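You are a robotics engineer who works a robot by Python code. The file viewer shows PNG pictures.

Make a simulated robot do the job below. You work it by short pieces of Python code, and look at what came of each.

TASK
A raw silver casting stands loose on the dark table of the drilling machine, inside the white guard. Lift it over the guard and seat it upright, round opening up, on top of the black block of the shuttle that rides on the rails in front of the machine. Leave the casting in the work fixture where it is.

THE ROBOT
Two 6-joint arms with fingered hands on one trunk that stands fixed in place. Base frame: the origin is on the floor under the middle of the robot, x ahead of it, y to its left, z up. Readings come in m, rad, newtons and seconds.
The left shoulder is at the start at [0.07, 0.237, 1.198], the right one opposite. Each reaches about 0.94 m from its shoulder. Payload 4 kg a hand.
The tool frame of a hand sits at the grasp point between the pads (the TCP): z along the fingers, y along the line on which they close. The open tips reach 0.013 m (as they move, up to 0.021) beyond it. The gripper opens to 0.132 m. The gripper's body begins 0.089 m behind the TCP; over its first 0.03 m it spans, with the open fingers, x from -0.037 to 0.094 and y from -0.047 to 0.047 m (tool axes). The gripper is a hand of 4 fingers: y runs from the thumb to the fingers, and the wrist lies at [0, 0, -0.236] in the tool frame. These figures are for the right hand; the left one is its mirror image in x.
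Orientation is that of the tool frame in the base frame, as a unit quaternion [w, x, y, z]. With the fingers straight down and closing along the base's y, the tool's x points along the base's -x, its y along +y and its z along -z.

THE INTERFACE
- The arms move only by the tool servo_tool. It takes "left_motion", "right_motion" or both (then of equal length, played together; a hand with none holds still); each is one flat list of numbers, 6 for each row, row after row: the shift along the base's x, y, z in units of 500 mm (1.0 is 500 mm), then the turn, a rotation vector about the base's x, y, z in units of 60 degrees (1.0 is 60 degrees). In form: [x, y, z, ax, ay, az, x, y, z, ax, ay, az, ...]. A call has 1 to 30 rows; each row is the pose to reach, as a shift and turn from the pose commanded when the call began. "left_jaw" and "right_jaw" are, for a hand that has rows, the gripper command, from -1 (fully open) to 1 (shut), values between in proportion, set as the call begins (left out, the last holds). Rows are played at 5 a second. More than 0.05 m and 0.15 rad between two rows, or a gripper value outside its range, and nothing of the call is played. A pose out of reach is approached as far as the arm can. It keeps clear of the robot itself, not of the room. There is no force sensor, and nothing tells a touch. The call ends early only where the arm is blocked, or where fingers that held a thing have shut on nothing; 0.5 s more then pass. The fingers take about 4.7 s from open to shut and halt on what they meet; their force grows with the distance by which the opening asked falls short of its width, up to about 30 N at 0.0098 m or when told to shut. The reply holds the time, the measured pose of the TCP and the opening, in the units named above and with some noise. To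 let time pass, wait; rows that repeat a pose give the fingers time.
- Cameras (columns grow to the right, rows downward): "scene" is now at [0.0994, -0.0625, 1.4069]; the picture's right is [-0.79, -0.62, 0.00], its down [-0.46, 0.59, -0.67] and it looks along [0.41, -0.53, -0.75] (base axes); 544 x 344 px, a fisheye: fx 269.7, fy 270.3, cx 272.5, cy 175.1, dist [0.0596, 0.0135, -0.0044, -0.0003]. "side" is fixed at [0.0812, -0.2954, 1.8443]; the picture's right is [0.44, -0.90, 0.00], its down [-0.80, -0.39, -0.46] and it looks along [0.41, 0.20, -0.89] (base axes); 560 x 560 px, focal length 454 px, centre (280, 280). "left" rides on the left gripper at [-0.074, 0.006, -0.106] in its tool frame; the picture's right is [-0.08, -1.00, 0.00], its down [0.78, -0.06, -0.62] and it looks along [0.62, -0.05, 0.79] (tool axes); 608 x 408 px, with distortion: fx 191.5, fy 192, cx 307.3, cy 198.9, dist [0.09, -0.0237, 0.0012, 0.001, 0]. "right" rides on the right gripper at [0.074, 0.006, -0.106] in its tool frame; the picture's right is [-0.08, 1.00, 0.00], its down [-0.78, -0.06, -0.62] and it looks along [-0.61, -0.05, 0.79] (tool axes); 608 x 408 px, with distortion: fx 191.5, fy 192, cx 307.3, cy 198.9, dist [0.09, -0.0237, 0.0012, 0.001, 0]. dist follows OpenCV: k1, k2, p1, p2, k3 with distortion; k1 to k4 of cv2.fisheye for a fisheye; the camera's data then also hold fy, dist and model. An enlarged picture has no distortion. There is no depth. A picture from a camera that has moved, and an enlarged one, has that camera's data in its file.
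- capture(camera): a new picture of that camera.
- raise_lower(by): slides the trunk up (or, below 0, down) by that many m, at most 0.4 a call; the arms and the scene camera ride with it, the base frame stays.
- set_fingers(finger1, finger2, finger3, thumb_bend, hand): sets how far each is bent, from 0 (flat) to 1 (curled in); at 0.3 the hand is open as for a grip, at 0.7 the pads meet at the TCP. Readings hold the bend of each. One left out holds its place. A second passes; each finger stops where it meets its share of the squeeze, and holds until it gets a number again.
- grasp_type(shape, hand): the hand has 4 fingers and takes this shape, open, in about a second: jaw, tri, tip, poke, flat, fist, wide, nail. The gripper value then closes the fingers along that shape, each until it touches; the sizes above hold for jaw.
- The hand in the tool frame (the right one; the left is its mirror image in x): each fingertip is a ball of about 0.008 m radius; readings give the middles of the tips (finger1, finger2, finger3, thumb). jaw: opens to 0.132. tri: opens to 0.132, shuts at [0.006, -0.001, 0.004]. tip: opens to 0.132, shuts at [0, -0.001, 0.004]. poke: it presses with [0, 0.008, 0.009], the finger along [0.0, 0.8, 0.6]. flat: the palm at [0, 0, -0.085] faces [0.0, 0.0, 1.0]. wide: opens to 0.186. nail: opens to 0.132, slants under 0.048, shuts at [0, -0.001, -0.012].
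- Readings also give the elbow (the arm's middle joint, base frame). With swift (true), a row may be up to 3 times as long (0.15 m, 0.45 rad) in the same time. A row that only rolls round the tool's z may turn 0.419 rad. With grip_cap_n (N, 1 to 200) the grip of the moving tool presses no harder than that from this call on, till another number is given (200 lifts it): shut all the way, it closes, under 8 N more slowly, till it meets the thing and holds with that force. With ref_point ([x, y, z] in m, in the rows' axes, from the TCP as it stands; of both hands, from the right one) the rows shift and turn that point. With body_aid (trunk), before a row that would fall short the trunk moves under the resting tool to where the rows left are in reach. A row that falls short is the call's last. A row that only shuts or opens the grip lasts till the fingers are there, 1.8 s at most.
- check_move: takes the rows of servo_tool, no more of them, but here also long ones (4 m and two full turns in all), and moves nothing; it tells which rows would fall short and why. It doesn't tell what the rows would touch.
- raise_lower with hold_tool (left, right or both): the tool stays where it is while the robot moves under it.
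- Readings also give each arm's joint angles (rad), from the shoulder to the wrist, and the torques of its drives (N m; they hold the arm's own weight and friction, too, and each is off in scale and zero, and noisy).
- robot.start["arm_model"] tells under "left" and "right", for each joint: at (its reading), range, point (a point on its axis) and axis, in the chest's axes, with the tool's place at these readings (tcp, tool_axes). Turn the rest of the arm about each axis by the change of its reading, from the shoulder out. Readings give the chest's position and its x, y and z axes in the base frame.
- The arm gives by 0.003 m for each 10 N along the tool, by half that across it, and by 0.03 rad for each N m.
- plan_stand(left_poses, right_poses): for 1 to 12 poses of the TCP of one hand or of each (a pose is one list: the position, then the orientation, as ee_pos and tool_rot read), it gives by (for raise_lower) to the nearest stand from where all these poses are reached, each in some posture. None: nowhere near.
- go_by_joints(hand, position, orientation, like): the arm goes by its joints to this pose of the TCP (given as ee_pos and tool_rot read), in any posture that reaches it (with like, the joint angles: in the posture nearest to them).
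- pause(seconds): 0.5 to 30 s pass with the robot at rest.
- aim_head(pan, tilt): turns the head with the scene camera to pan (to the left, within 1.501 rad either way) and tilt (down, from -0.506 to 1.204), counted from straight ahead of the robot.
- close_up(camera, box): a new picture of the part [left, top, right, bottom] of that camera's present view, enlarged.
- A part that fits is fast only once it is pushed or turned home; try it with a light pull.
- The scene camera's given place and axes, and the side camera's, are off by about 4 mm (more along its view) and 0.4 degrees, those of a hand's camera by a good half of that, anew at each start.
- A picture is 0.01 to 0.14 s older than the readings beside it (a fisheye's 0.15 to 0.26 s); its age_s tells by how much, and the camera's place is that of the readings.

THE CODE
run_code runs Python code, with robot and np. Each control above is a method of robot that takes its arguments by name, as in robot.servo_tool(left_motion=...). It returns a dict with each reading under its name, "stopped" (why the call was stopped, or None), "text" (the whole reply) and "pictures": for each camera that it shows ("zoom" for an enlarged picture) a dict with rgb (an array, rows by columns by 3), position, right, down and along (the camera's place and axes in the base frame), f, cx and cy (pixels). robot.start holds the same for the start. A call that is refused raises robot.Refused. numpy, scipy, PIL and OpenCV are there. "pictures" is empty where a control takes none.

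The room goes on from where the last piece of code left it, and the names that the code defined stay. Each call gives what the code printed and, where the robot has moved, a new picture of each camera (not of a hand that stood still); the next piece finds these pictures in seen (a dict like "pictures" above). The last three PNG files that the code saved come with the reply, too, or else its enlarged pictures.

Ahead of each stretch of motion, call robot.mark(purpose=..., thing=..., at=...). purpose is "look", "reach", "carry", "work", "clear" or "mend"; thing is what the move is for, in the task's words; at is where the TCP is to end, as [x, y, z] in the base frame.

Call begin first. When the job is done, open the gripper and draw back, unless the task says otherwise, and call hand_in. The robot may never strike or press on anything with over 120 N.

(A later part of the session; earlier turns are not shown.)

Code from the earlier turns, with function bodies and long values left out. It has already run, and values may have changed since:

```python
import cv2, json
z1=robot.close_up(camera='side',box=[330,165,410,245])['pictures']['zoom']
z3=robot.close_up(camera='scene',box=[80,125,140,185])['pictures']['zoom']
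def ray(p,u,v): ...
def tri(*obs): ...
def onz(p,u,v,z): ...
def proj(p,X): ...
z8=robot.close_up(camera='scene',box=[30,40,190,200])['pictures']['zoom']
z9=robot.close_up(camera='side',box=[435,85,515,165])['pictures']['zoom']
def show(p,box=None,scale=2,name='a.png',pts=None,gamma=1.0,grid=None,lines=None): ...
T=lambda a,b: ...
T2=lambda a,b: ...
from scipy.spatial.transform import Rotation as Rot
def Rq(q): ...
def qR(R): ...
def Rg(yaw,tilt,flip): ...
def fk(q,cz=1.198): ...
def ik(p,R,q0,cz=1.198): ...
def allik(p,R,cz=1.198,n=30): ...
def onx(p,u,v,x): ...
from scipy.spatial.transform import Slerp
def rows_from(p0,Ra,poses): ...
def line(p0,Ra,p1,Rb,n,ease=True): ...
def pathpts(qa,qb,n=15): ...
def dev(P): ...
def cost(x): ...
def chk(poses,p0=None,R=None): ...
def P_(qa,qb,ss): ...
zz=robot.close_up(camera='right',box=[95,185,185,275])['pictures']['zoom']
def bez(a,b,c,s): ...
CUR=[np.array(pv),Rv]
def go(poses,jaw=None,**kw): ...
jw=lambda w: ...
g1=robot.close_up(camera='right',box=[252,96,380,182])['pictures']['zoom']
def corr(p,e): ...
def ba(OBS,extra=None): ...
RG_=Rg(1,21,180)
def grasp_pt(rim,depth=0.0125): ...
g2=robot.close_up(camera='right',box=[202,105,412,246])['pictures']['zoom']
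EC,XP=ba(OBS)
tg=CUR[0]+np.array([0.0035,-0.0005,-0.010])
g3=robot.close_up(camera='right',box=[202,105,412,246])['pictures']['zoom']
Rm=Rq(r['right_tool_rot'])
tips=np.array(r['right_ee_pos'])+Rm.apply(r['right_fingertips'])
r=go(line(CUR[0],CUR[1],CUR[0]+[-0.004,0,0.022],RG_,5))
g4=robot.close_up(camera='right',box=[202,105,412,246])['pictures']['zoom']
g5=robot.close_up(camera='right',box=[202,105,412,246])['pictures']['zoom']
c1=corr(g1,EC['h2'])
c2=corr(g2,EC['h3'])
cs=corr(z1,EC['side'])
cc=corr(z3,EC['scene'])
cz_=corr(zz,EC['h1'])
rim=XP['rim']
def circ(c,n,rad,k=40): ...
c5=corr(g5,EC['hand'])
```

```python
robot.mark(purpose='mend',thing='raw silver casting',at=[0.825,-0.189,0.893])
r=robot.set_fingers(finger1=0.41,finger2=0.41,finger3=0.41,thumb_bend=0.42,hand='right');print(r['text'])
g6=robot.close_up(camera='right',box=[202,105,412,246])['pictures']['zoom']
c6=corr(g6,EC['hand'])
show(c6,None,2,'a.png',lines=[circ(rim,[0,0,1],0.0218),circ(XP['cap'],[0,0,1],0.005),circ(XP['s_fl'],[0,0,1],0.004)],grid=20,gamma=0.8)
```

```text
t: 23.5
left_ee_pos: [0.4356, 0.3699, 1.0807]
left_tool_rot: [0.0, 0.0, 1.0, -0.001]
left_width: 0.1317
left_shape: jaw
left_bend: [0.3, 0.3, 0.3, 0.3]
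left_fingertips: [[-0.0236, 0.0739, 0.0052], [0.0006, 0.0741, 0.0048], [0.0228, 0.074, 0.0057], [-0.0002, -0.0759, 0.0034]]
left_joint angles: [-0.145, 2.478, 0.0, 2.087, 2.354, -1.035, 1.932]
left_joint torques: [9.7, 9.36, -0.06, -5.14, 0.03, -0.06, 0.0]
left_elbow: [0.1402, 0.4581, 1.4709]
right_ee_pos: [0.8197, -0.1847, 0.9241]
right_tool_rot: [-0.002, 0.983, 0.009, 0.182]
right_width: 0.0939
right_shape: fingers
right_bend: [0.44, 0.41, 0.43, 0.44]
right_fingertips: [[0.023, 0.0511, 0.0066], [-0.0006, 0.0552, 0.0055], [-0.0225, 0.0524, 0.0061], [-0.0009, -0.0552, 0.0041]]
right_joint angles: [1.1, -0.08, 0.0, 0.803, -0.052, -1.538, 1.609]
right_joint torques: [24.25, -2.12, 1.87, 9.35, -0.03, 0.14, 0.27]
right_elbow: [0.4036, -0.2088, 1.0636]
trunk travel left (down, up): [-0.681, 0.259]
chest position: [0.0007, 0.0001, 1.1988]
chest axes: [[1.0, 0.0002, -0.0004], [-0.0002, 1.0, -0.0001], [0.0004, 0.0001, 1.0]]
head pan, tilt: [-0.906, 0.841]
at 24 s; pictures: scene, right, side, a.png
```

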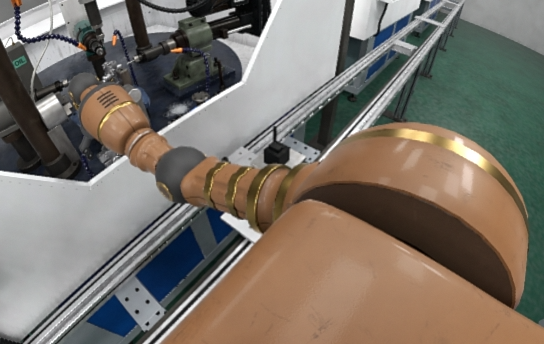

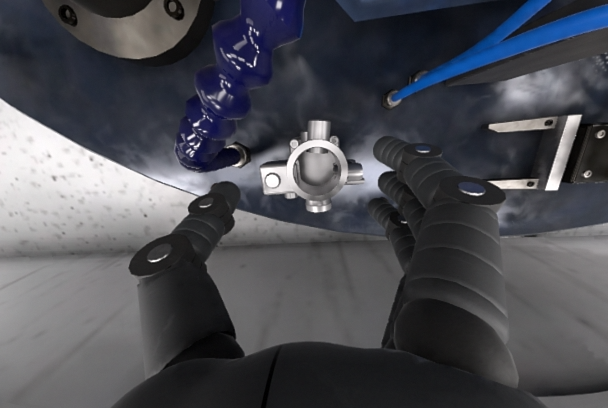

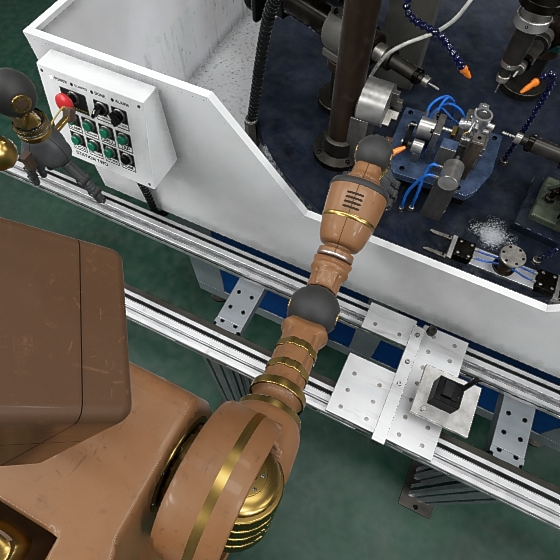

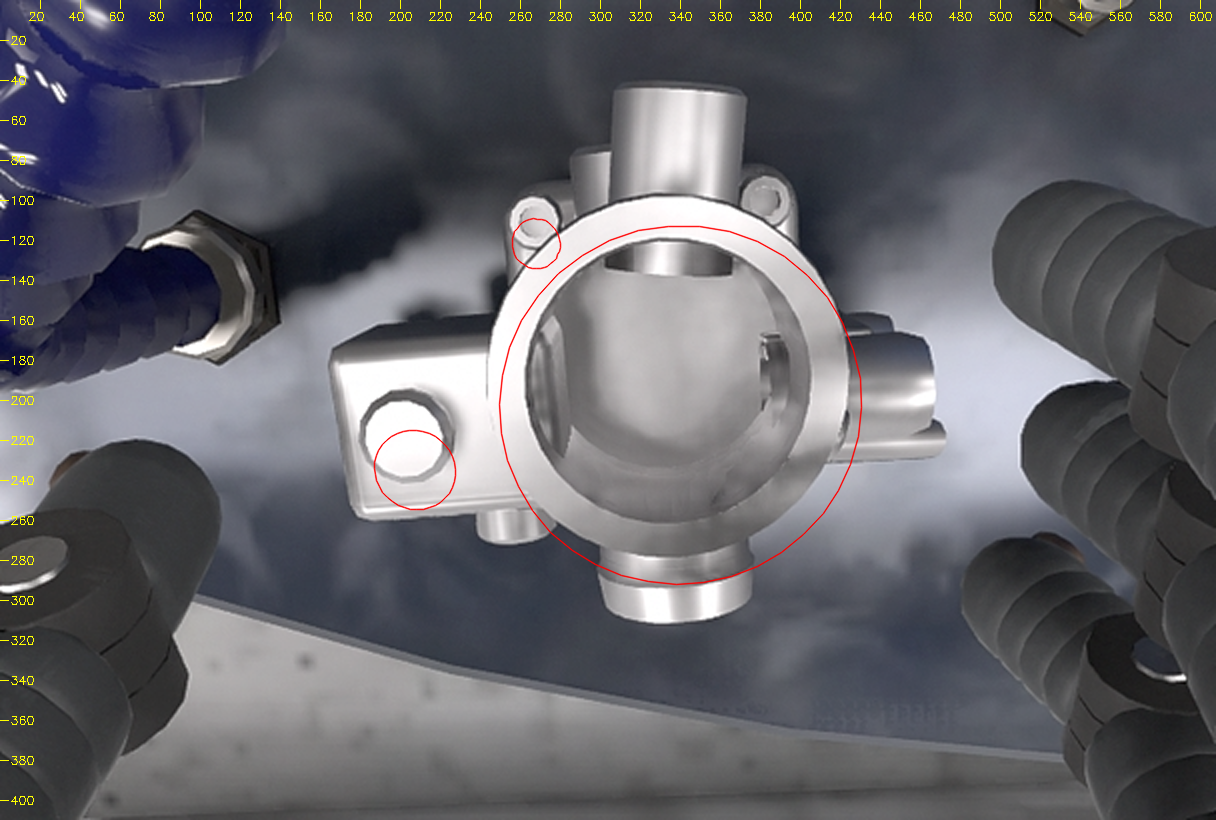

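```python
r6=r
pts=[onz(c6,u,v,rim[2]) for u,v in [(243.5,187),(424,186),(333.5,98),(334,278)]]
rim2=np.mean(pts,0);cap2=onz(c6,202,220,XP['cap'][2])
print('rim2',rim2,rim2-rim,'yaw change',np.degrees(np.arctan2(*(cap2-rim2)[[1,0]])-np.arctan2(*(XP['cap']-rim)[[1,0]])))
print('tube end edges',onz(c6,462,168,rim[2]-.0225)-rim2,onz(c6,465,212,rim[2]-.0205)-rim2,onz(c6,467,192,rim[2]-.015)-rim2,'lever',onz(c6,472,218,rim[2]-.029)-rim2)
print('blk end',onz(c6,165,178,rim[2]-.006)-rim2,onz(c6,177,256,rim[2]-.006)-rim2)
Rm=Rq(r['right_tool_rot']);tips=np.array(r['right_ee_pos'])+Rm.apply(r['right_fingertips']);print(tips-rim2)
# side tube height from the fixture's twin (same part, turned -90 deg)
c9=corr(z9,EC['side']);rf=tri((c9,341,205),(corr(z8,EC['scene']),320,164))[0];print('fixture rim',rf)
print('twin tube end',onx(c9,276,316,rf[0]-0.037)-rf,'lever end',onx(c9,236,332,rf[0]-0.041)-rf)
RG2=Rot.from_euler('x',2,degrees=True)*Rg(2,20,180)
mid=rim2+np.array([-0.0035,-0.0515,-0.0215])
G2=mid-RG2.apply([0,0.056,0.0053]);print(G2)
print(G2+RG2.apply([[0.023,0.056,0.0055],[0,0.056,0.0053],[-0.023,0.056,0.0055],[0,-0.057,0.003]])-rim2)
print(chk([(G2,RG2)],CUR[0],CUR[1]))
```

```text
rim2 [ 0.8317 -0.1937  0.9094] [0.0041 0.0012 0.    ] yaw change 0.7242159223969186
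tube end edges [ 0.0006 -0.0357 -0.0225] [-0.0112 -0.0364 -0.0205] [-0.0048 -0.0354 -0.015 ] lever [-0.0149 -0.0406 -0.029 ]
blk end [ 0.004   0.0419 -0.006 ] [-0.0163  0.0413 -0.006 ]
[[ 0.0128 -0.0417  0.0167]
 [-0.0096 -0.0462  0.0093]
 [-0.0299 -0.0437  0.0009]
 [-0.0124  0.0642  0.0106]]
fixture rim [ 1.0498 -0.3654  1.0568]
twin tube end [-0.037   0.0049 -0.0199] lever end [-0.041   0.0147 -0.0279]
[ 0.8244 -0.1895  0.8948]
[[ 0.0182 -0.051  -0.0138]
 [-0.0035 -0.0515 -0.0215]
 [-0.025  -0.052  -0.0296]
 [-0.0082  0.0613 -0.0154]]
every row is in reach
at 24 s; pictures: scene, side
```

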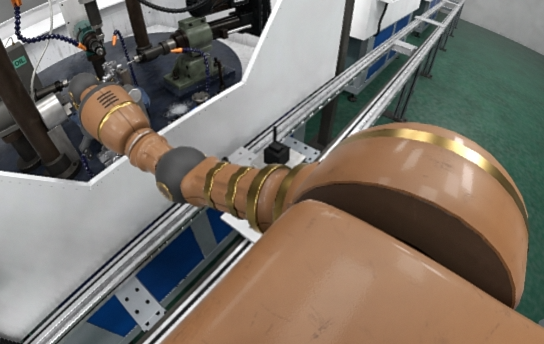

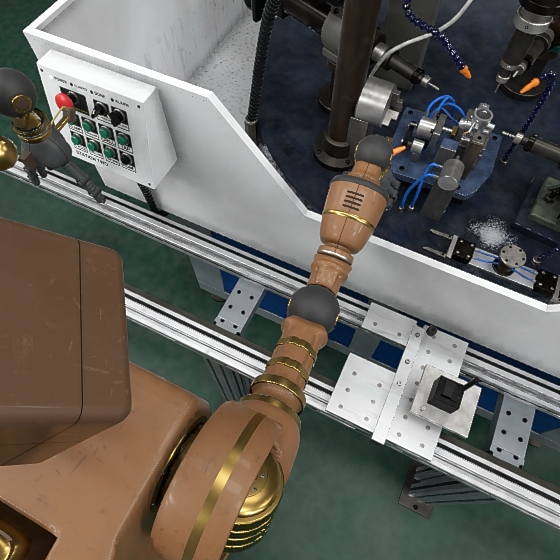

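```python
RG2=Rot.from_euler('x',1.5,degrees=True)*Rg(1,20,180)
mid=rim2+np.array([-0.0045,-0.0520,-0.0207])
G2=mid-RG2.apply([0,0.056,0.0053]);print(G2)
robot.mark(purpose='mend',thing='raw silver casting',at=[float(x) for x in G2])
r=go(line(CUR[0],CUR[1],G2+[0,0,0.0005],RG2,5))
Rm=Rq(r['right_tool_rot']);tips=np.array(r['right_ee_pos'])+Rm.apply(r['right_fingertips']);print(tips-rim2)
if abs(tips[1,2]-mid[2])<0.002 and abs(tips[1,0]-mid[0])<0.0025:
    r=go([(CUR[0],RG2)]*6,jaw=1,grip_cap_n=25)
    Rm=Rq(r['right_tool_rot']);tips=np.array(r['right_ee_pos'])+Rm.apply(r['right_fingertips']);print(tips-rim2)
g7=robot.close_up(camera='right',box=[202,105,412,246])['pictures']['zoom']
c7=corr(g7,EC['hand'])
show(c7,None,2,'a.png',lines=[circ(rim2,[0,0,1],0.0218),circ(cap2,[0,0,1],0.005)],grid=20,gamma=0.8)
```

```text
[ 0.8244 -0.1899  0.8951]
stopped: None t 25.2 pos [0.8235, -0.1898, 0.8955] err [-0.0009  0.0001 -0.0001] rot err [-0.0405  0.0903 -0.0432] w 0.0988 bend [0.41, 0.41, 0.41, 0.43] 
 q [1.108, -0.061, 0.0, 0.703, -0.014, -1.464, 1.606] tq [25.41, -1.87, 1.98, 9.51, 0.06, 0.19, 0.28] chest [0.0006, 0.0, 1.1988]
[[ 0.0162 -0.052  -0.0126]
 [-0.006  -0.0511 -0.0207]
 [-0.0278 -0.0517 -0.0279]
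 [-0.0086  0.0592 -0.0167]]
stopped: None t 26.9 pos [0.8235, -0.1902, 0.8953] err [-0.0009 -0.0003 -0.0003] rot err [-0.0405  0.0903 -0.0432] w 0.0706 bend [0.53, 0.46, 0.54, 0.46] 
 q [1.11, -0.061, 0.0, 0.702, -0.014, -1.463, 1.606] tq [25.26, -2.45, 1.75, 9.24, 0.01, 0.2, 0.28] chest [0.0006, 0.0, 1.1988]
[[ 0.0164 -0.0324 -0.0121]
 [-0.0058 -0.0439 -0.0198]
 [-0.0271 -0.0311 -0.0279]
 [-0.0079  0.0533 -0.0167]]
at 27 s; pictures: scene, right, side, a.png
```

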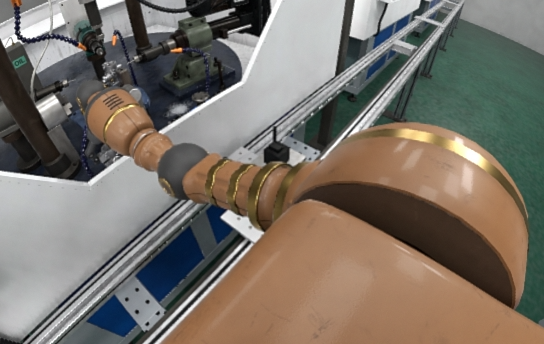

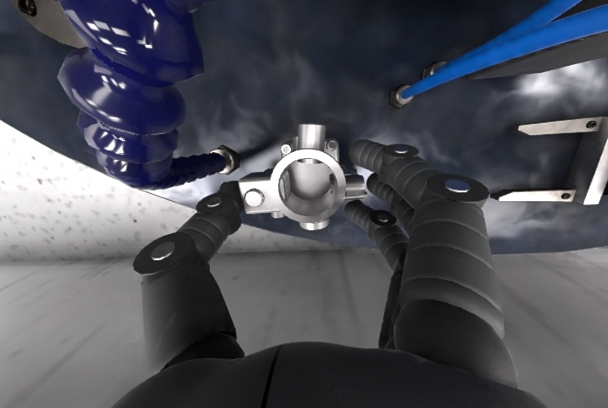

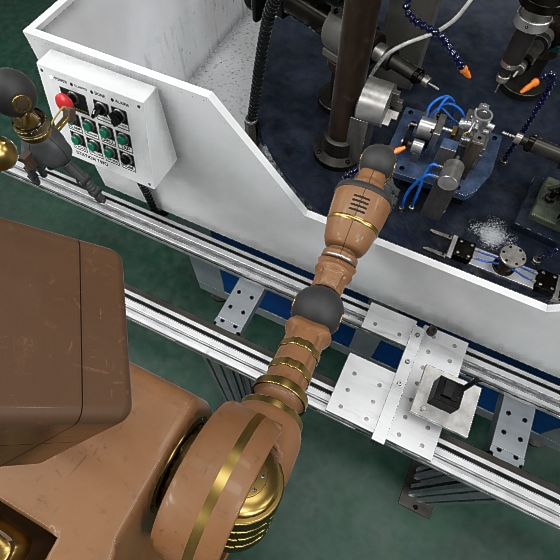

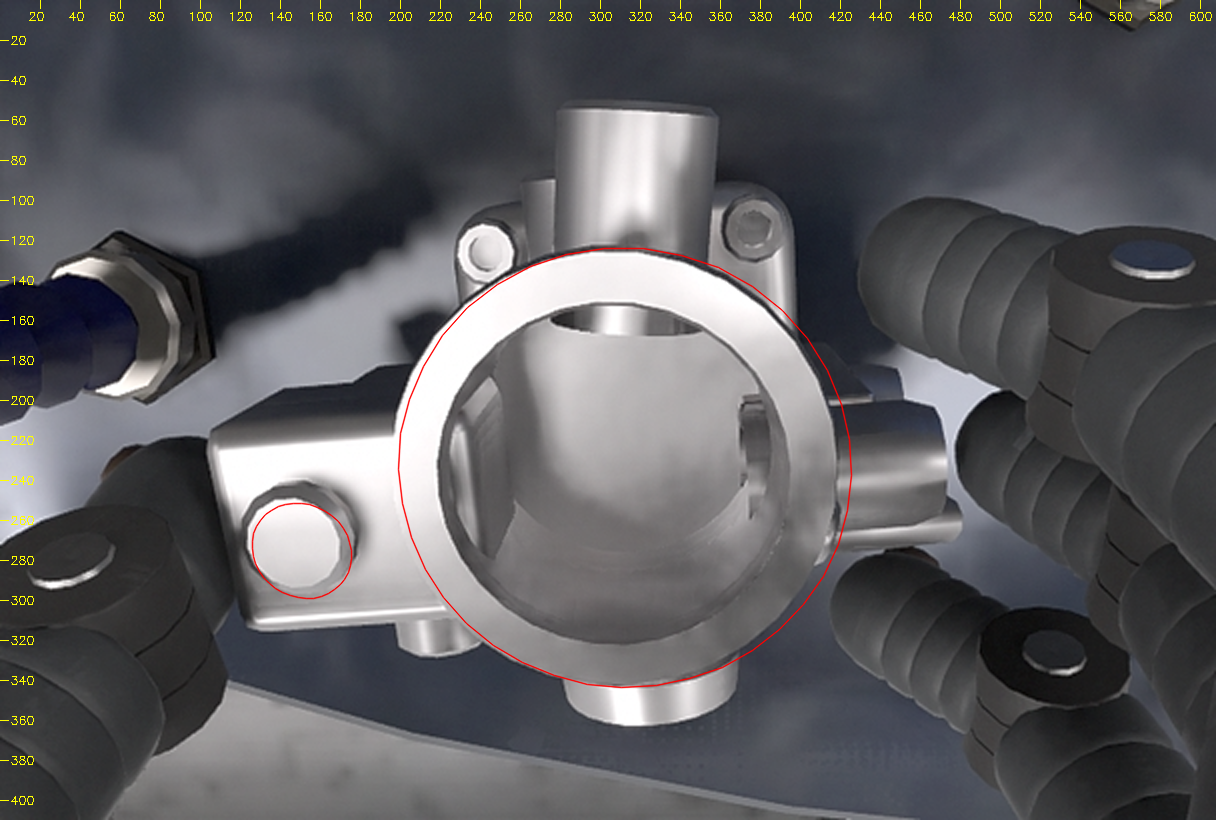

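```python
rr=robot.close_up(camera='right',box=[202,105,412,246]);print(rr['text'],[k for k in rr])
g7=rr['pictures']['zoom']
c7=corr(g7,EC['hand'])
show(c7,None,2,'a.png',lines=[circ(rim2,[0,0,1],0.0218),circ(cap2,[0,0,1],0.005)],grid=20,gamma=0.8)
```

```text
2.95 times; it has an f, cx and cy of its own ['stopped', 'text', '2.95 times; it has an f, cx and cy of its own', 'pictures']
at 28 s; pictures: a.png
```

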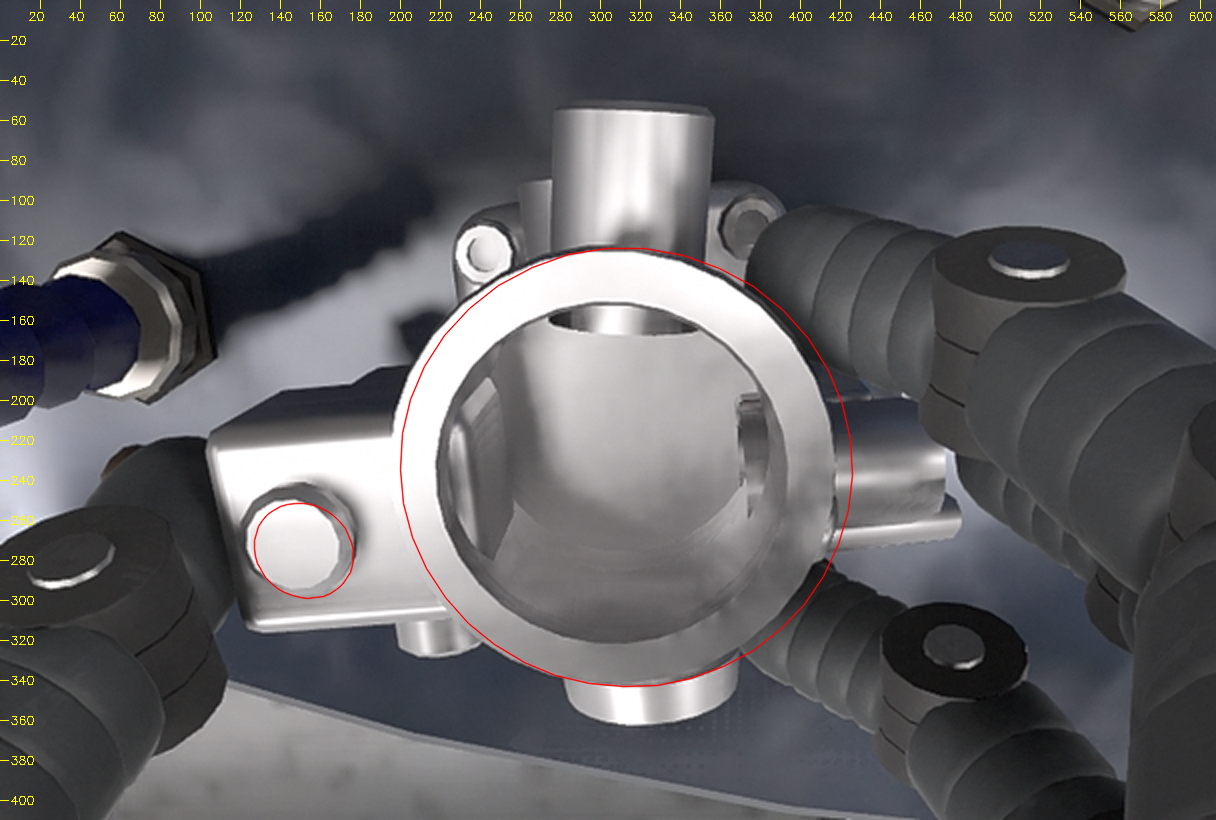

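```python
r7=r
tg=CUR[0]+np.array([-0.03,-0.003,0.04])
robot.mark(purpose='carry',thing='raw silver casting',at=[float(x) for x in tg])
p0_=CUR[0].copy()
poses=[(bez(p0_,p0_+[0,0,0.022],tg,s),RG2) for s in (0.08,0.22,0.42,0.65,0.86,1.0)]
r=go(poses)
g8=robot.close_up(camera='right',box=[202,105,412,246])['pictures']['zoom']
print(r['right_fingertips'])
show(g8,None,2,'a.png',grid=20,gamma=0.8)
```

```text
stopped: None t 29.7 pos [0.7933, -0.1928, 0.9348] err [-0.0011  0.0001 -0.0008] rot err [-0.0405  0.0903 -0.0432] w 0.0395 bend [0.66, 0.52, 0.71, 0.53] 
 q [1.023, -0.063, 0.0, 0.993, -0.019, -1.667, 1.599] tq [24.44, -2.24, 2.06, 9.09, 0.09, 0.22, 0.21] chest [0.0017, -0.0006, 1.1981]
[[0.0229, 0.0147, 0.0055], [-0.0003, 0.0374, 0.0051], [-0.0229, 0.004, 0.0047], [-0.0002, -0.0383, 0.004]]
at 30 s; pictures: scene, right, side, a.png
```

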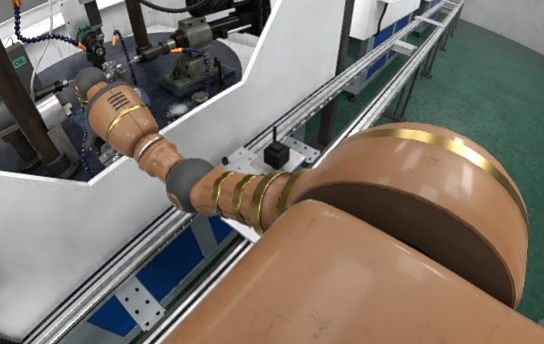

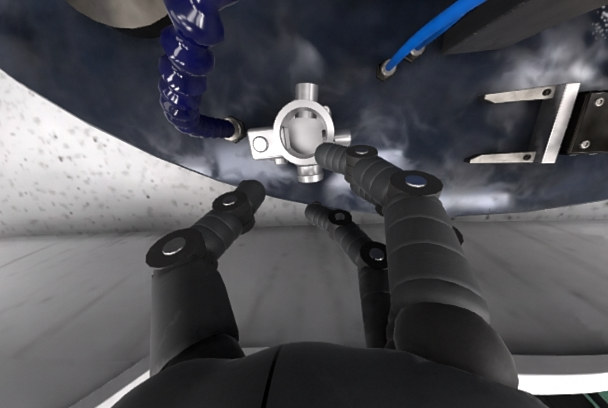

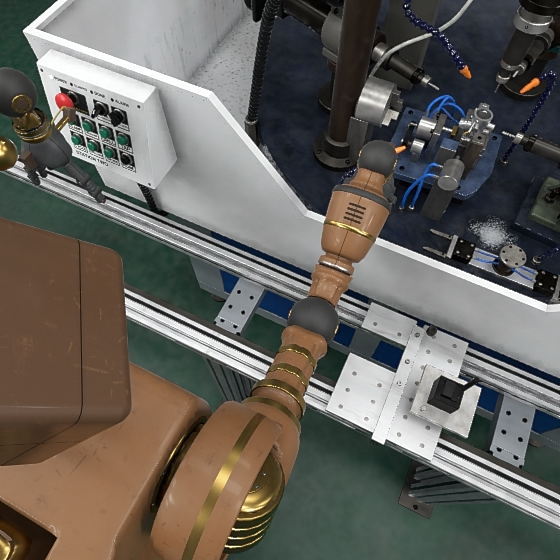

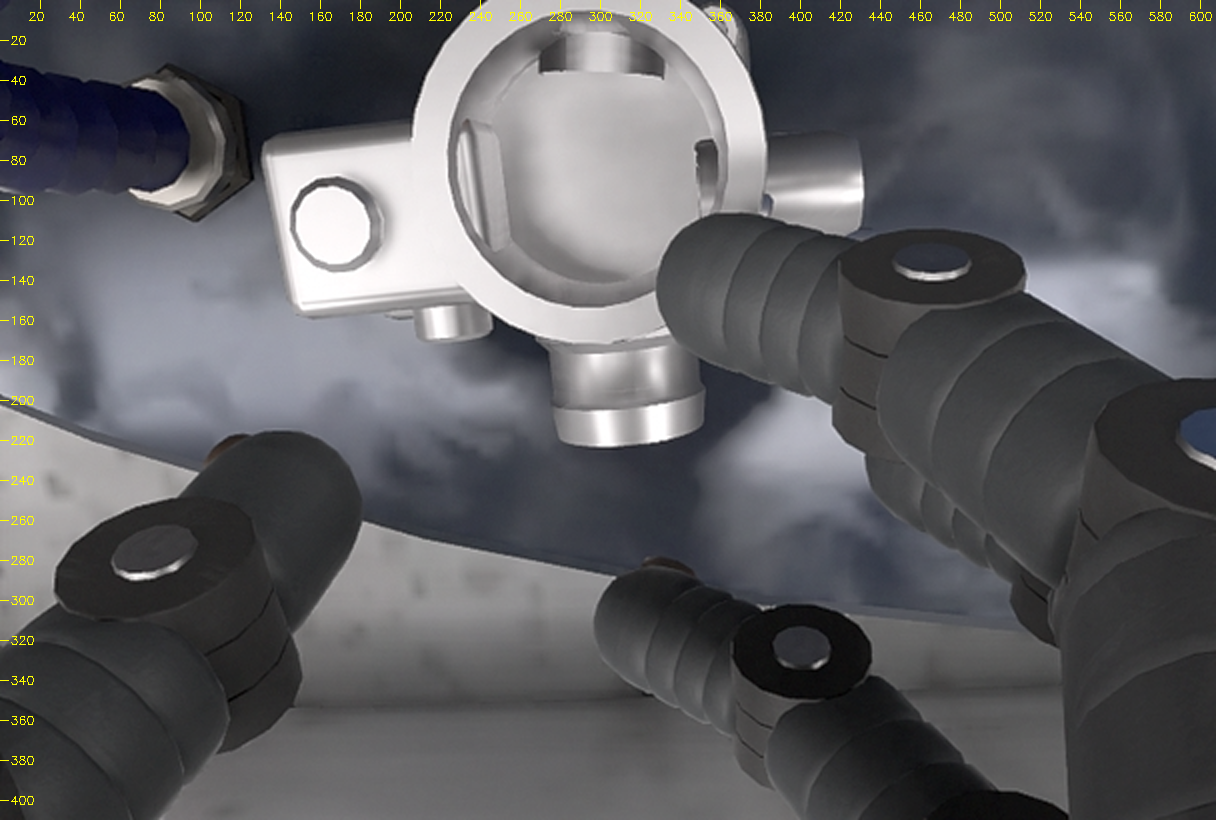

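```python
g9=robot.close_up(camera='right',box=[222,72,392,186])['pictures']['zoom']
c9=corr(g9,EC['hand'])
show(c9,None,2,'a.png',lines=[circ(rim2,[0,0,1],0.0218),circ(cap2,[0,0,1],0.005)],grid=20,gamma=0.9)
c8=corr(g8,EC['hand'])
print(onz(c8,295,79,rim[2])-rim2,onz(c8,166,112,rim[2])-cap2)
a=robot.close_up(camera='scene',box=[75,105,155,185])['pictures']['zoom'];show(a,None,1.6,'b.png',gamma=0.7)
```

```text
[0.0004 0.0024 0.    ] [ 0.0001  0.003  -0.0003]
at 31 s; pictures: a.png, b.png
```

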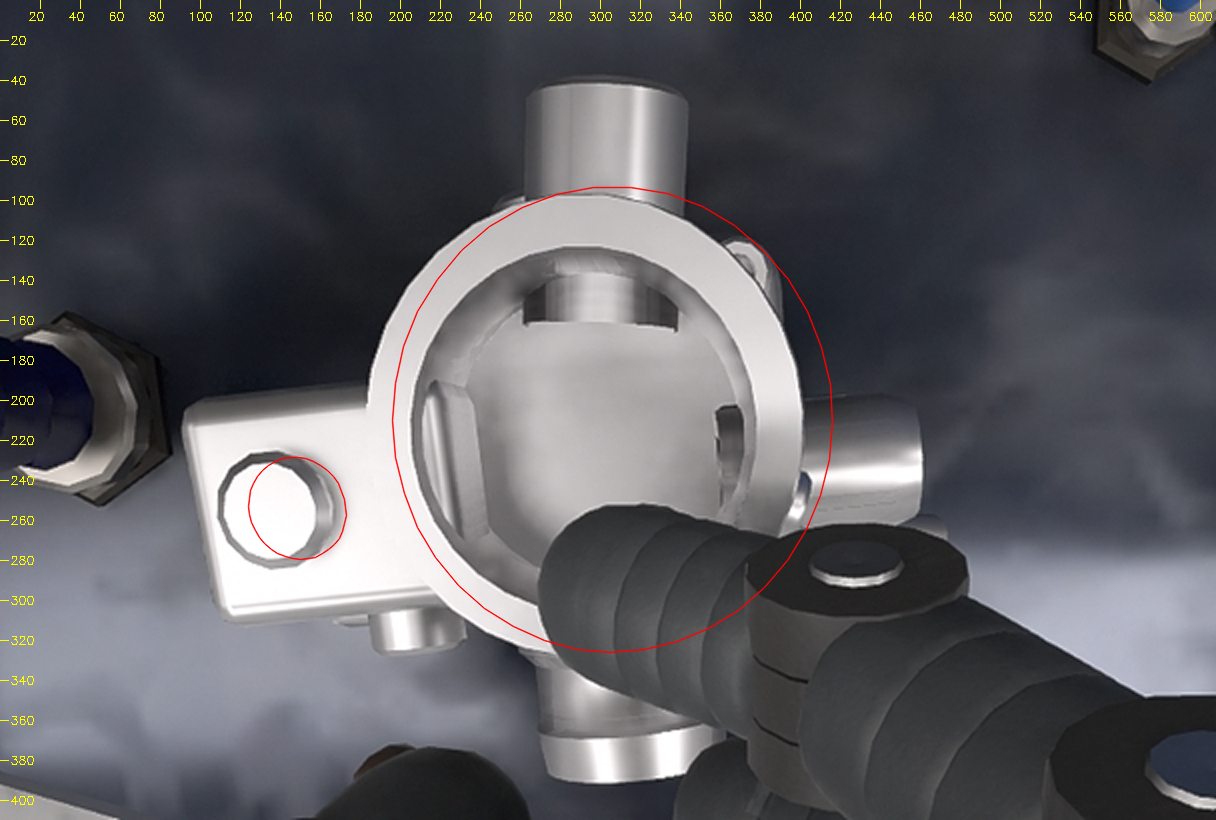

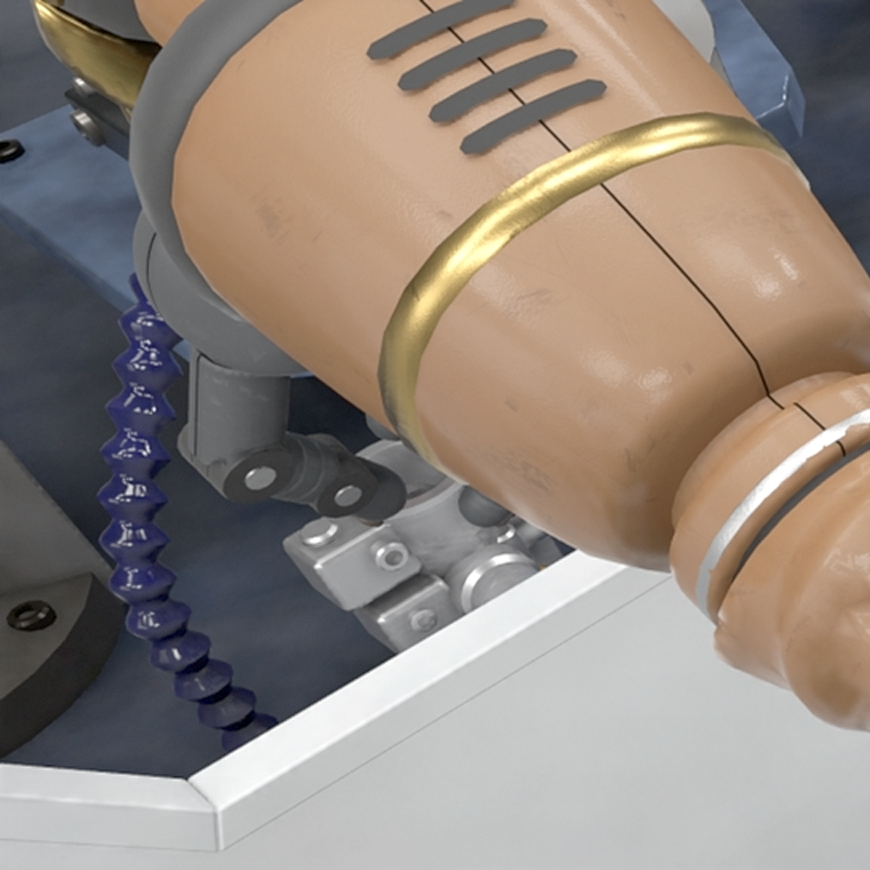

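```python
pts=[onz(c9,u,v,rim[2]) for u,v in [(184,205),(401,208),(292,98)]]
rim3=np.array([pts[2][0]-0.0217,(pts[0][1]+pts[1][1])/2,rim[2]]);cap3=onz(c9,135,255,XP['cap'][2])
print('rim3',rim3,'yaw change',np.degrees(np.arctan2(*(cap3-rim3)[[1,0]])-np.arctan2(*(XP['cap']-rim)[[1,0]])))
print('low side tube top end',tri((cs,366,310),(cc,405,244))[0]-rim,tri((cs,360,328),(cc,415,260))[0]-rim, onz(c2,464,173,rim[2]-0.04)-rim)
print('far tube end top',tri((c1,327,42),(c2,351,55))[0]-rim,'edges',tri((c1,290,46),(c2,316,56))[0]-rim,tri((c1,364,53),(c2,388,58))[0]-rim)
t9=corr(z9,EC['side'])
print('twin low tube hole',onx(t9,256,367,rf[0]-0.034)-rf,'far tube end',onx(t9,422,277,rf[0]+0.003)-rf,onx(t9,393,326,rf[0]-0.009)-rf,'shoulder',onx(t9,322,283,rf[0]-0.0215)-rf,onx(t9,322,297,rf[0]-0.019)-rf)
print('brass',tri((cs,305,360),(c1,384,298))[0]-rim)
Rm=Rq(r7['right_tool_rot']);pm=np.array(r7['right_ee_pos'])
def intool(p,u,v,x):
    o,d=ray(p,u,v);o=Rm.inv().apply(o-pm);d=Rm.inv().apply(d);return o+d*(x-o[0])/d[0]
print('thumb dist joint',intool(c7,35,280,0.012),'f1 dist joint',intool(c7,514,130,0.033),'f1 tip',intool(c7,415,140,0.023),'f2 tip',intool(c7,515,232,0.0))
```

```text
rim3 [ 0.831  -0.1911  0.9094] yaw change -0.35165215461987614
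low side tube top end [-0.0038 -0.0356 -0.0364] [-0.0056 -0.0355 -0.0451] [ 0.0027 -0.0346 -0.04  ]
far tube end top [ 0.0346 -0.0027 -0.0183] edges [ 0.0353  0.0056 -0.0251] [ 0.0339 -0.0119 -0.0251]
twin low tube hole [-0.034   0.0029 -0.0456] far tube end [ 0.003  -0.0357 -0.0201] [-0.009  -0.0339 -0.0328] shoulder [-0.0215 -0.0048 -0.0144] [-0.019  -0.0072 -0.022 ]
brass [-0.0229 -0.0216 -0.0521]
thumb dist joint [ 0.012  -0.0491 -0.0173] f1 dist joint [ 0.033   0.0384 -0.0119] f1 tip [0.023  0.0255 0.008 ] f2 tip [0.     0.0486 0.0057]
at 31 s; pictures: none, as the robot has not moved
```

```python
RG3=Rg(2,25,180)
mid=rim3+np.array([0.0015,-0.0525,-0.037])
G3=mid-RG3.apply([0,0.056,0.0053]);print(G3)
def tipsrel(r,o): return np.array(r['right_ee_pos'])+Rq(r['right_tool_rot']).apply(r['right_fingertips'])-o
robot.mark(purpose='mend',thing='raw silver casting',at=[float(x) for x in G3])
r=robot.set_fingers(finger1=0.41,finger2=0.41,finger3=0.41,thumb_bend=0.42,hand='right');print(r['right_bend'],r['right_width'])
p0_=CUR[0].copy();sl=Slerp([0,1],Rot.concatenate([CUR[1],RG3]));z3_=RG3.as_matrix()[:,2]
tg=G3+[0.0007,0,0.0003]
if max(r['right_bend'])<0.47:
    r=go([(bez(p0_,tg-0.04*z3_,tg,s),sl(min(1,1.6*s))) for s in (0.06,0.18,0.35,0.55,0.74,0.9,1.0)])
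    print(tipsrel(r,rim3))
    if abs(tipsrel(r,rim3)[1,2]+0.037)<0.002:
        r=go([(CUR[0],RG3)]*17,jaw=1,grip_cap_n=30);print(r['right_fingertips'])
        r=robot.pause(seconds=1.0);print(r['t'],r['right_width'],r['right_bend'],r['right_fingertips'],r['right_joint torques'])
        print(tipsrel(r,rim3))
g10=robot.close_up(camera='right',box=[187,105,427,266])['pictures']['zoom']
c10=corr(g10,EC['hand'])
show(c10,None,2,'a.png',lines=[circ(rim3,[0,0,1],0.0218),circ(cap3,[0,0,1],0.005)],grid=20,gamma=0.8)
```

```text
[ 0.8283 -0.1878  0.8772]
[0.51, 0.45, 0.5, 0.44] 0.0823
at 33 s; pictures: scene, right, side, a.png
```

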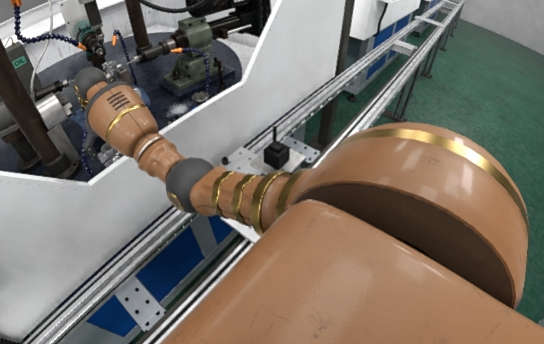

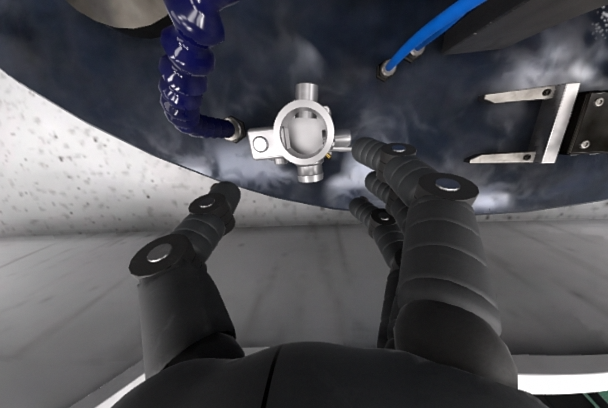

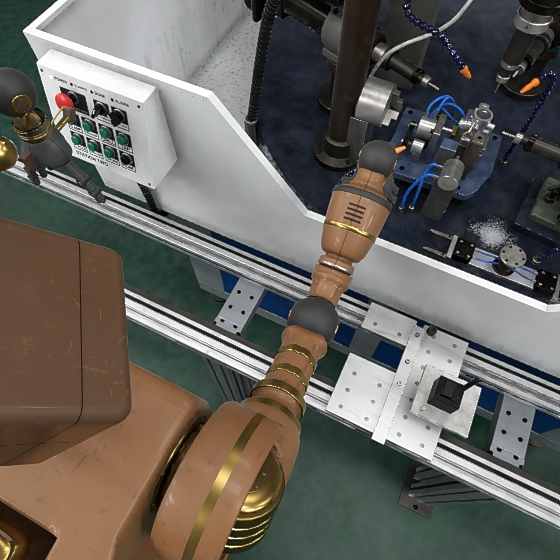

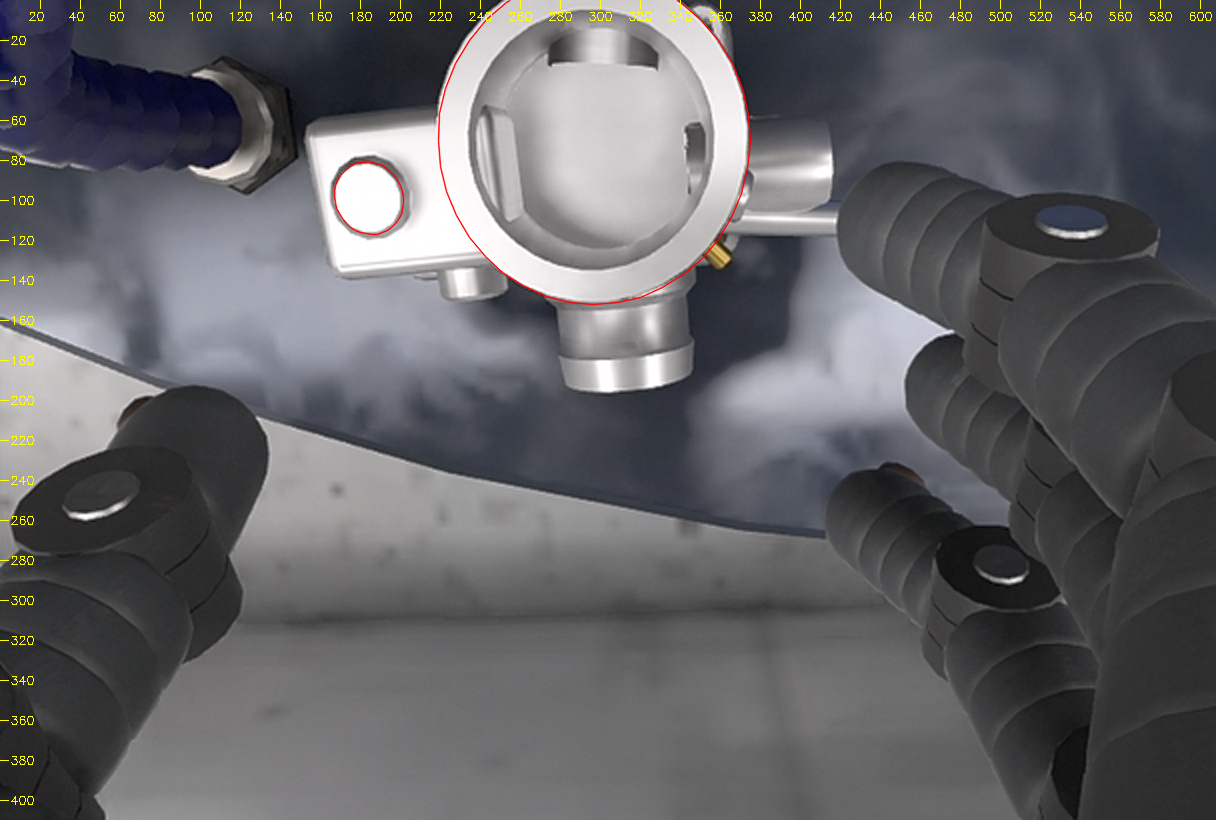

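```python
r=go([(bez(p0_,tg-0.04*z3_,tg,s),sl(min(1,1.6*s))) for s in (0.06,0.18,0.35,0.55,0.74,0.9,1.0)])
print(tipsrel(r,rim3))
if abs(tipsrel(r,rim3)[1,2]+0.037)<0.002:
    r=go([(CUR[0],RG3)]*17,jaw=1,grip_cap_n=30);print(r['right_fingertips'])
    r=robot.pause(seconds=1.0);print(r['t'],r['right_width'],r['right_bend'],r['right_fingertips'],r['right_joint torques'])
    print(tipsrel(r,rim3))
g10=robot.close_up(camera='right',box=[187,105,427,266])['pictures']['zoom']
c10=corr(g10,EC['hand'])
show(c10,None,2,'a.png',lines=[circ(rim3,[0,0,1],0.0218),circ(cap3,[0,0,1],0.005)],grid=20,gamma=0.8)
a=robot.close_up(camera='scene',box=[80,115,145,180])['pictures']['zoom'];show(a,None,1.6,'b.png',gamma=0.7)
```

```text
stopped: None t 34.6 pos [0.8283, -0.1885, 0.8762] err [-0.0007 -0.0007 -0.0013] rot err [0.137  0.0442 0.0265] w 0.0987 bend [0.41, 0.41, 0.41, 0.42] 
 q [1.018, -0.072, 0.0, 0.805, -0.042, -1.388, 1.583] tq [24.81, -2.42, 2.06, 9.3, -0.06, 0.25, 0.3] chest [0.0015, -0.0007, 1.1981]
[[ 0.0228 -0.0525 -0.0277]
 [ 0.0021 -0.0534 -0.0371]
 [-0.0195 -0.0541 -0.0476]
 [-0.0037  0.0581 -0.0364]]
stopped: None t 38.2 pos [0.8288, -0.1874, 0.8772] err [-0.0002  0.0004 -0.0003] rot err [0.137  0.0442 0.0265] w 0.0584 bend [0.62, 0.46, 0.57, 0.5] 
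 q [1.018, -0.073, 0.0, 0.803, -0.044, -1.388, 1.585] tq [24.88, -1.96, 2.34, 9.41, -0.15, 0.28, 0.27] chest [0.0016, -0.0006, 1.1981]
[[0.0234, 0.021, 0.0066], [0.0005, 0.0478, 0.0053], [-0.0226, 0.0309, 0.0033], [0.0004, -0.0432, 0.0036]]
39.2 0.0584 [0.62, 0.46, 0.57, 0.5] [[0.0234, 0.021, 0.0066], [0.0005, 0.0478, 0.0053], [-0.0226, 0.0309, 0.0033], [0.0004, -0.0432, 0.0036]] [24.75, -1.32, 2.05, 10.0, -0.06, 0.38, 0.23]
[[ 0.0225 -0.0165 -0.0282]
 [ 0.0022 -0.044  -0.0367]
 [-0.0202 -0.0279 -0.0446]
 [-0.0018  0.0469 -0.035 ]]
at 39 s; pictures: scene, right, side, a.png, b.png
```

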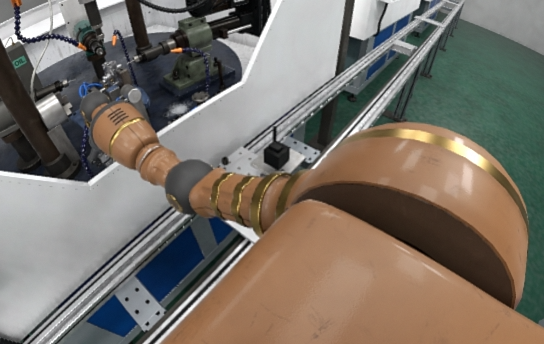

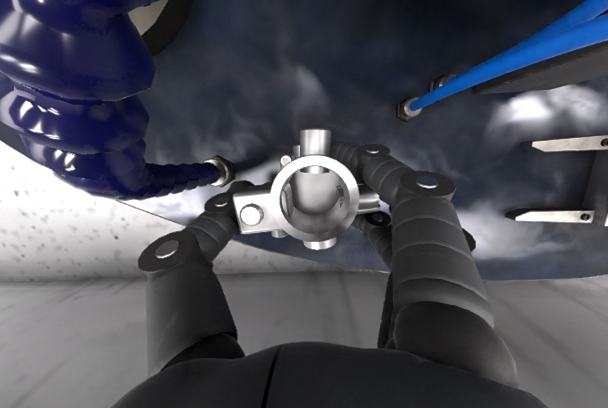

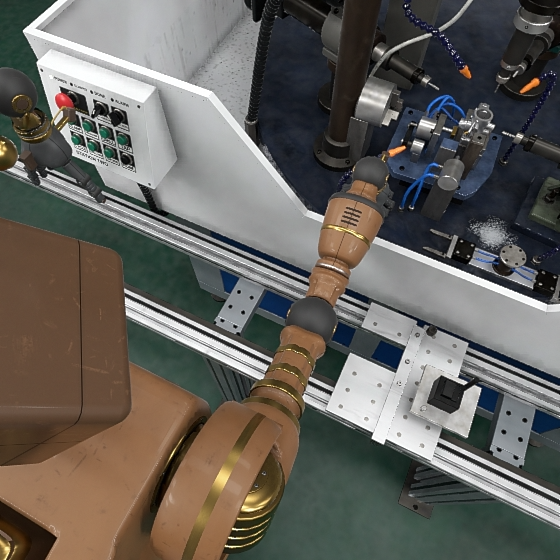

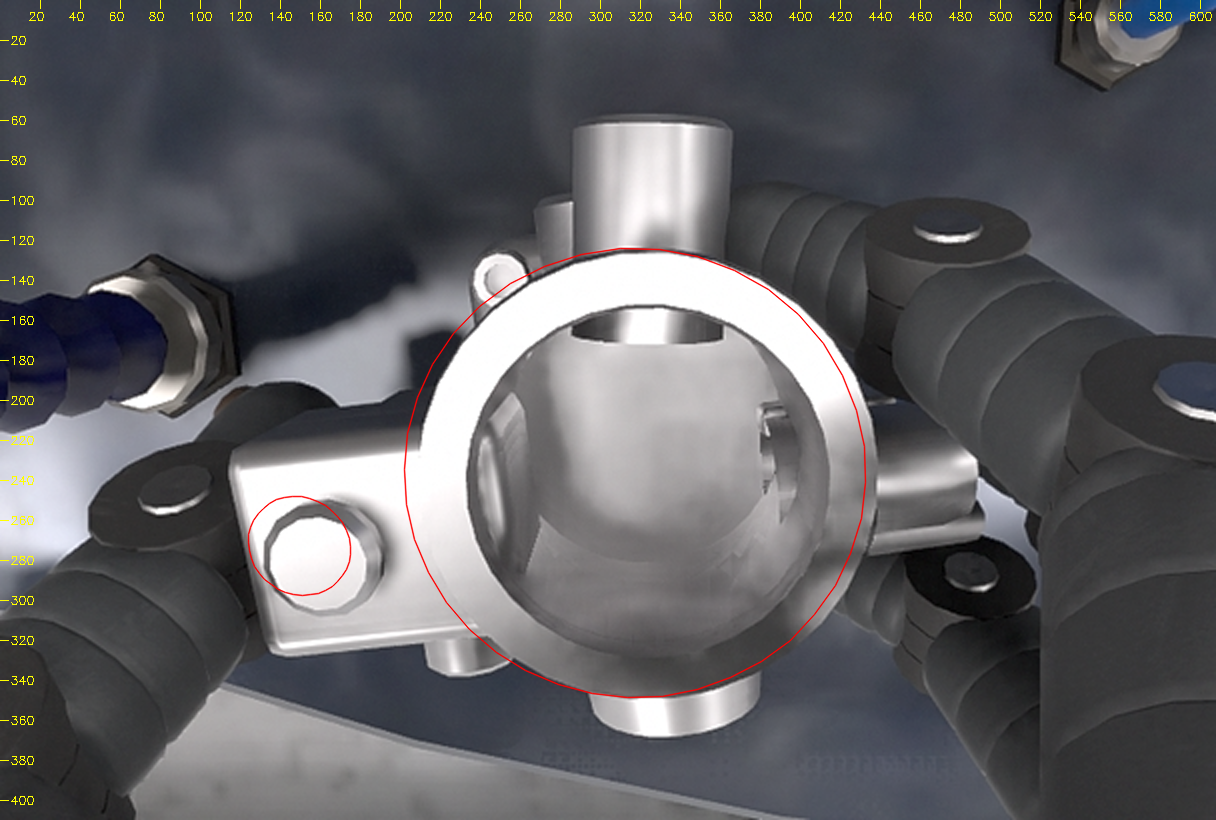

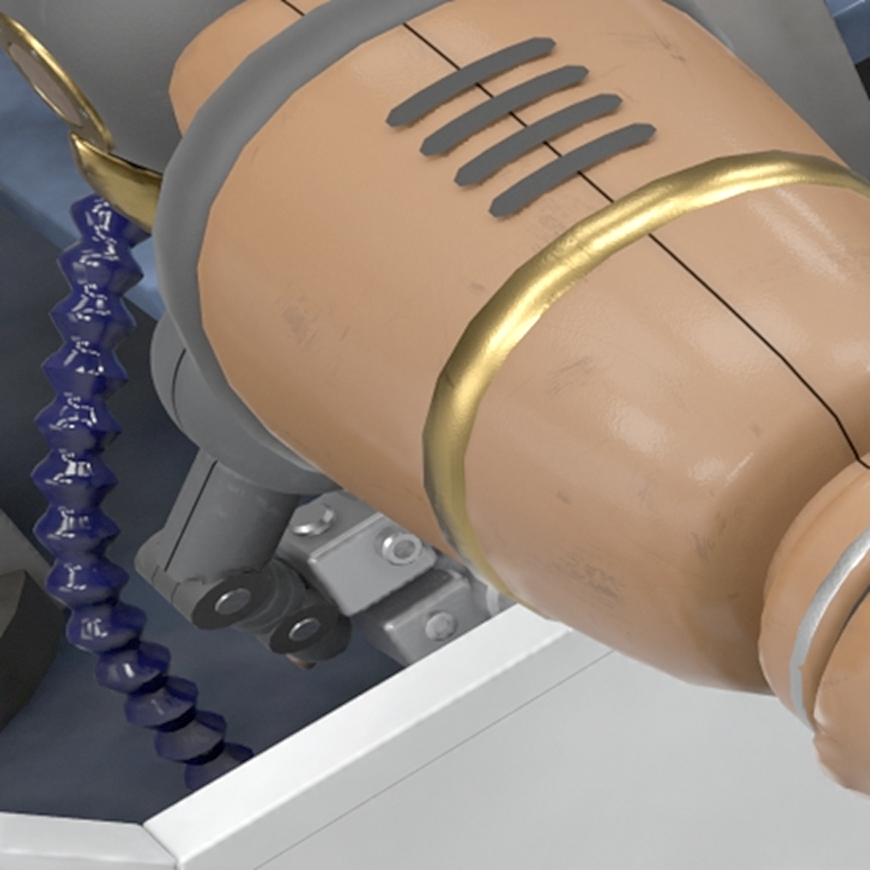

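```python
r10=r;V10=dict(seen)
robot.mark(purpose='carry',thing='raw silver casting',at=[0.79,-0.19,0.93])
r=go(line(CUR[0],CUR[1],CUR[0]+[0,0,0.008],RG3,4))
print(r['right_fingertips'])
g11=robot.close_up(camera='right',box=[187,105,427,266])['pictures']['zoom']
def slip(a,b):
    A=cv2.GaussianBlur(cv2.cvtColor(a['rgb'],cv2.COLOR_RGB2GRAY),(0,0),1.2).astype(np.float32);B=cv2.GaussianBlur(cv2.cvtColor(b['rgb'],cv2.COLOR_RGB2GRAY),(0,0),1.2).astype(np.float32)
    m=lambda I:np.hypot(cv2.Sobel(I,cv2.CV_32F,1,0),cv2.Sobel(I,cv2.CV_32F,0,1))**0.5
    A,B=m(A),m(B);out=[]
    for (x0,y0,x1,y1) in [(125,245,200,315),(275,50,375,110),(280,115,370,180),(290,330,390,375),(370,190,445,280)]:
        X0,Y0=max(0,x0-30),max(0,y0-30)
        res=cv2.matchTemplate(B[Y0:y1+30,X0:x1+30],A[y0:y1,x0:x1],cv2.TM_CCOEFF_NORMED);_,v,_,l=cv2.minMaxLoc(res)
        out.append((l[0]+X0-x0,l[1]+Y0-y0,round(v,2)))
    return out
print(slip(g10,g11))
show(g11,None,2,'a.png',grid=20,gamma=0.8)
```

```text
stopped: None t 40.4 pos [0.8285, -0.1884, 0.8855] err [-0.0005 -0.0006 -0.    ] rot err [0.1122 0.0438 0.1383] w 0.0581 bend [0.62, 0.46, 0.57, 0.5] 
 q [1.025, -0.073, 0.0, 0.815, -0.044, -1.403, 1.585] tq [25.66, -2.39, 1.94, 10.68, -0.06, 0.45, 0.28] chest [0.002, -0.0008, 1.1981]
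[[0.0234, 0.021, 0.0066], [0.0005, 0.0478, 0.0053], [-0.0226, 0.0309, 0.0033], [0.0004, -0.0432, 0.0036]]
[(1, 2, 0.97), (0, 1, 0.92), (0, 3, 0.91), (1, 0, 0.81), (0, 1, 0.93)]
at 40 s; pictures: scene, right, side, a.png
```

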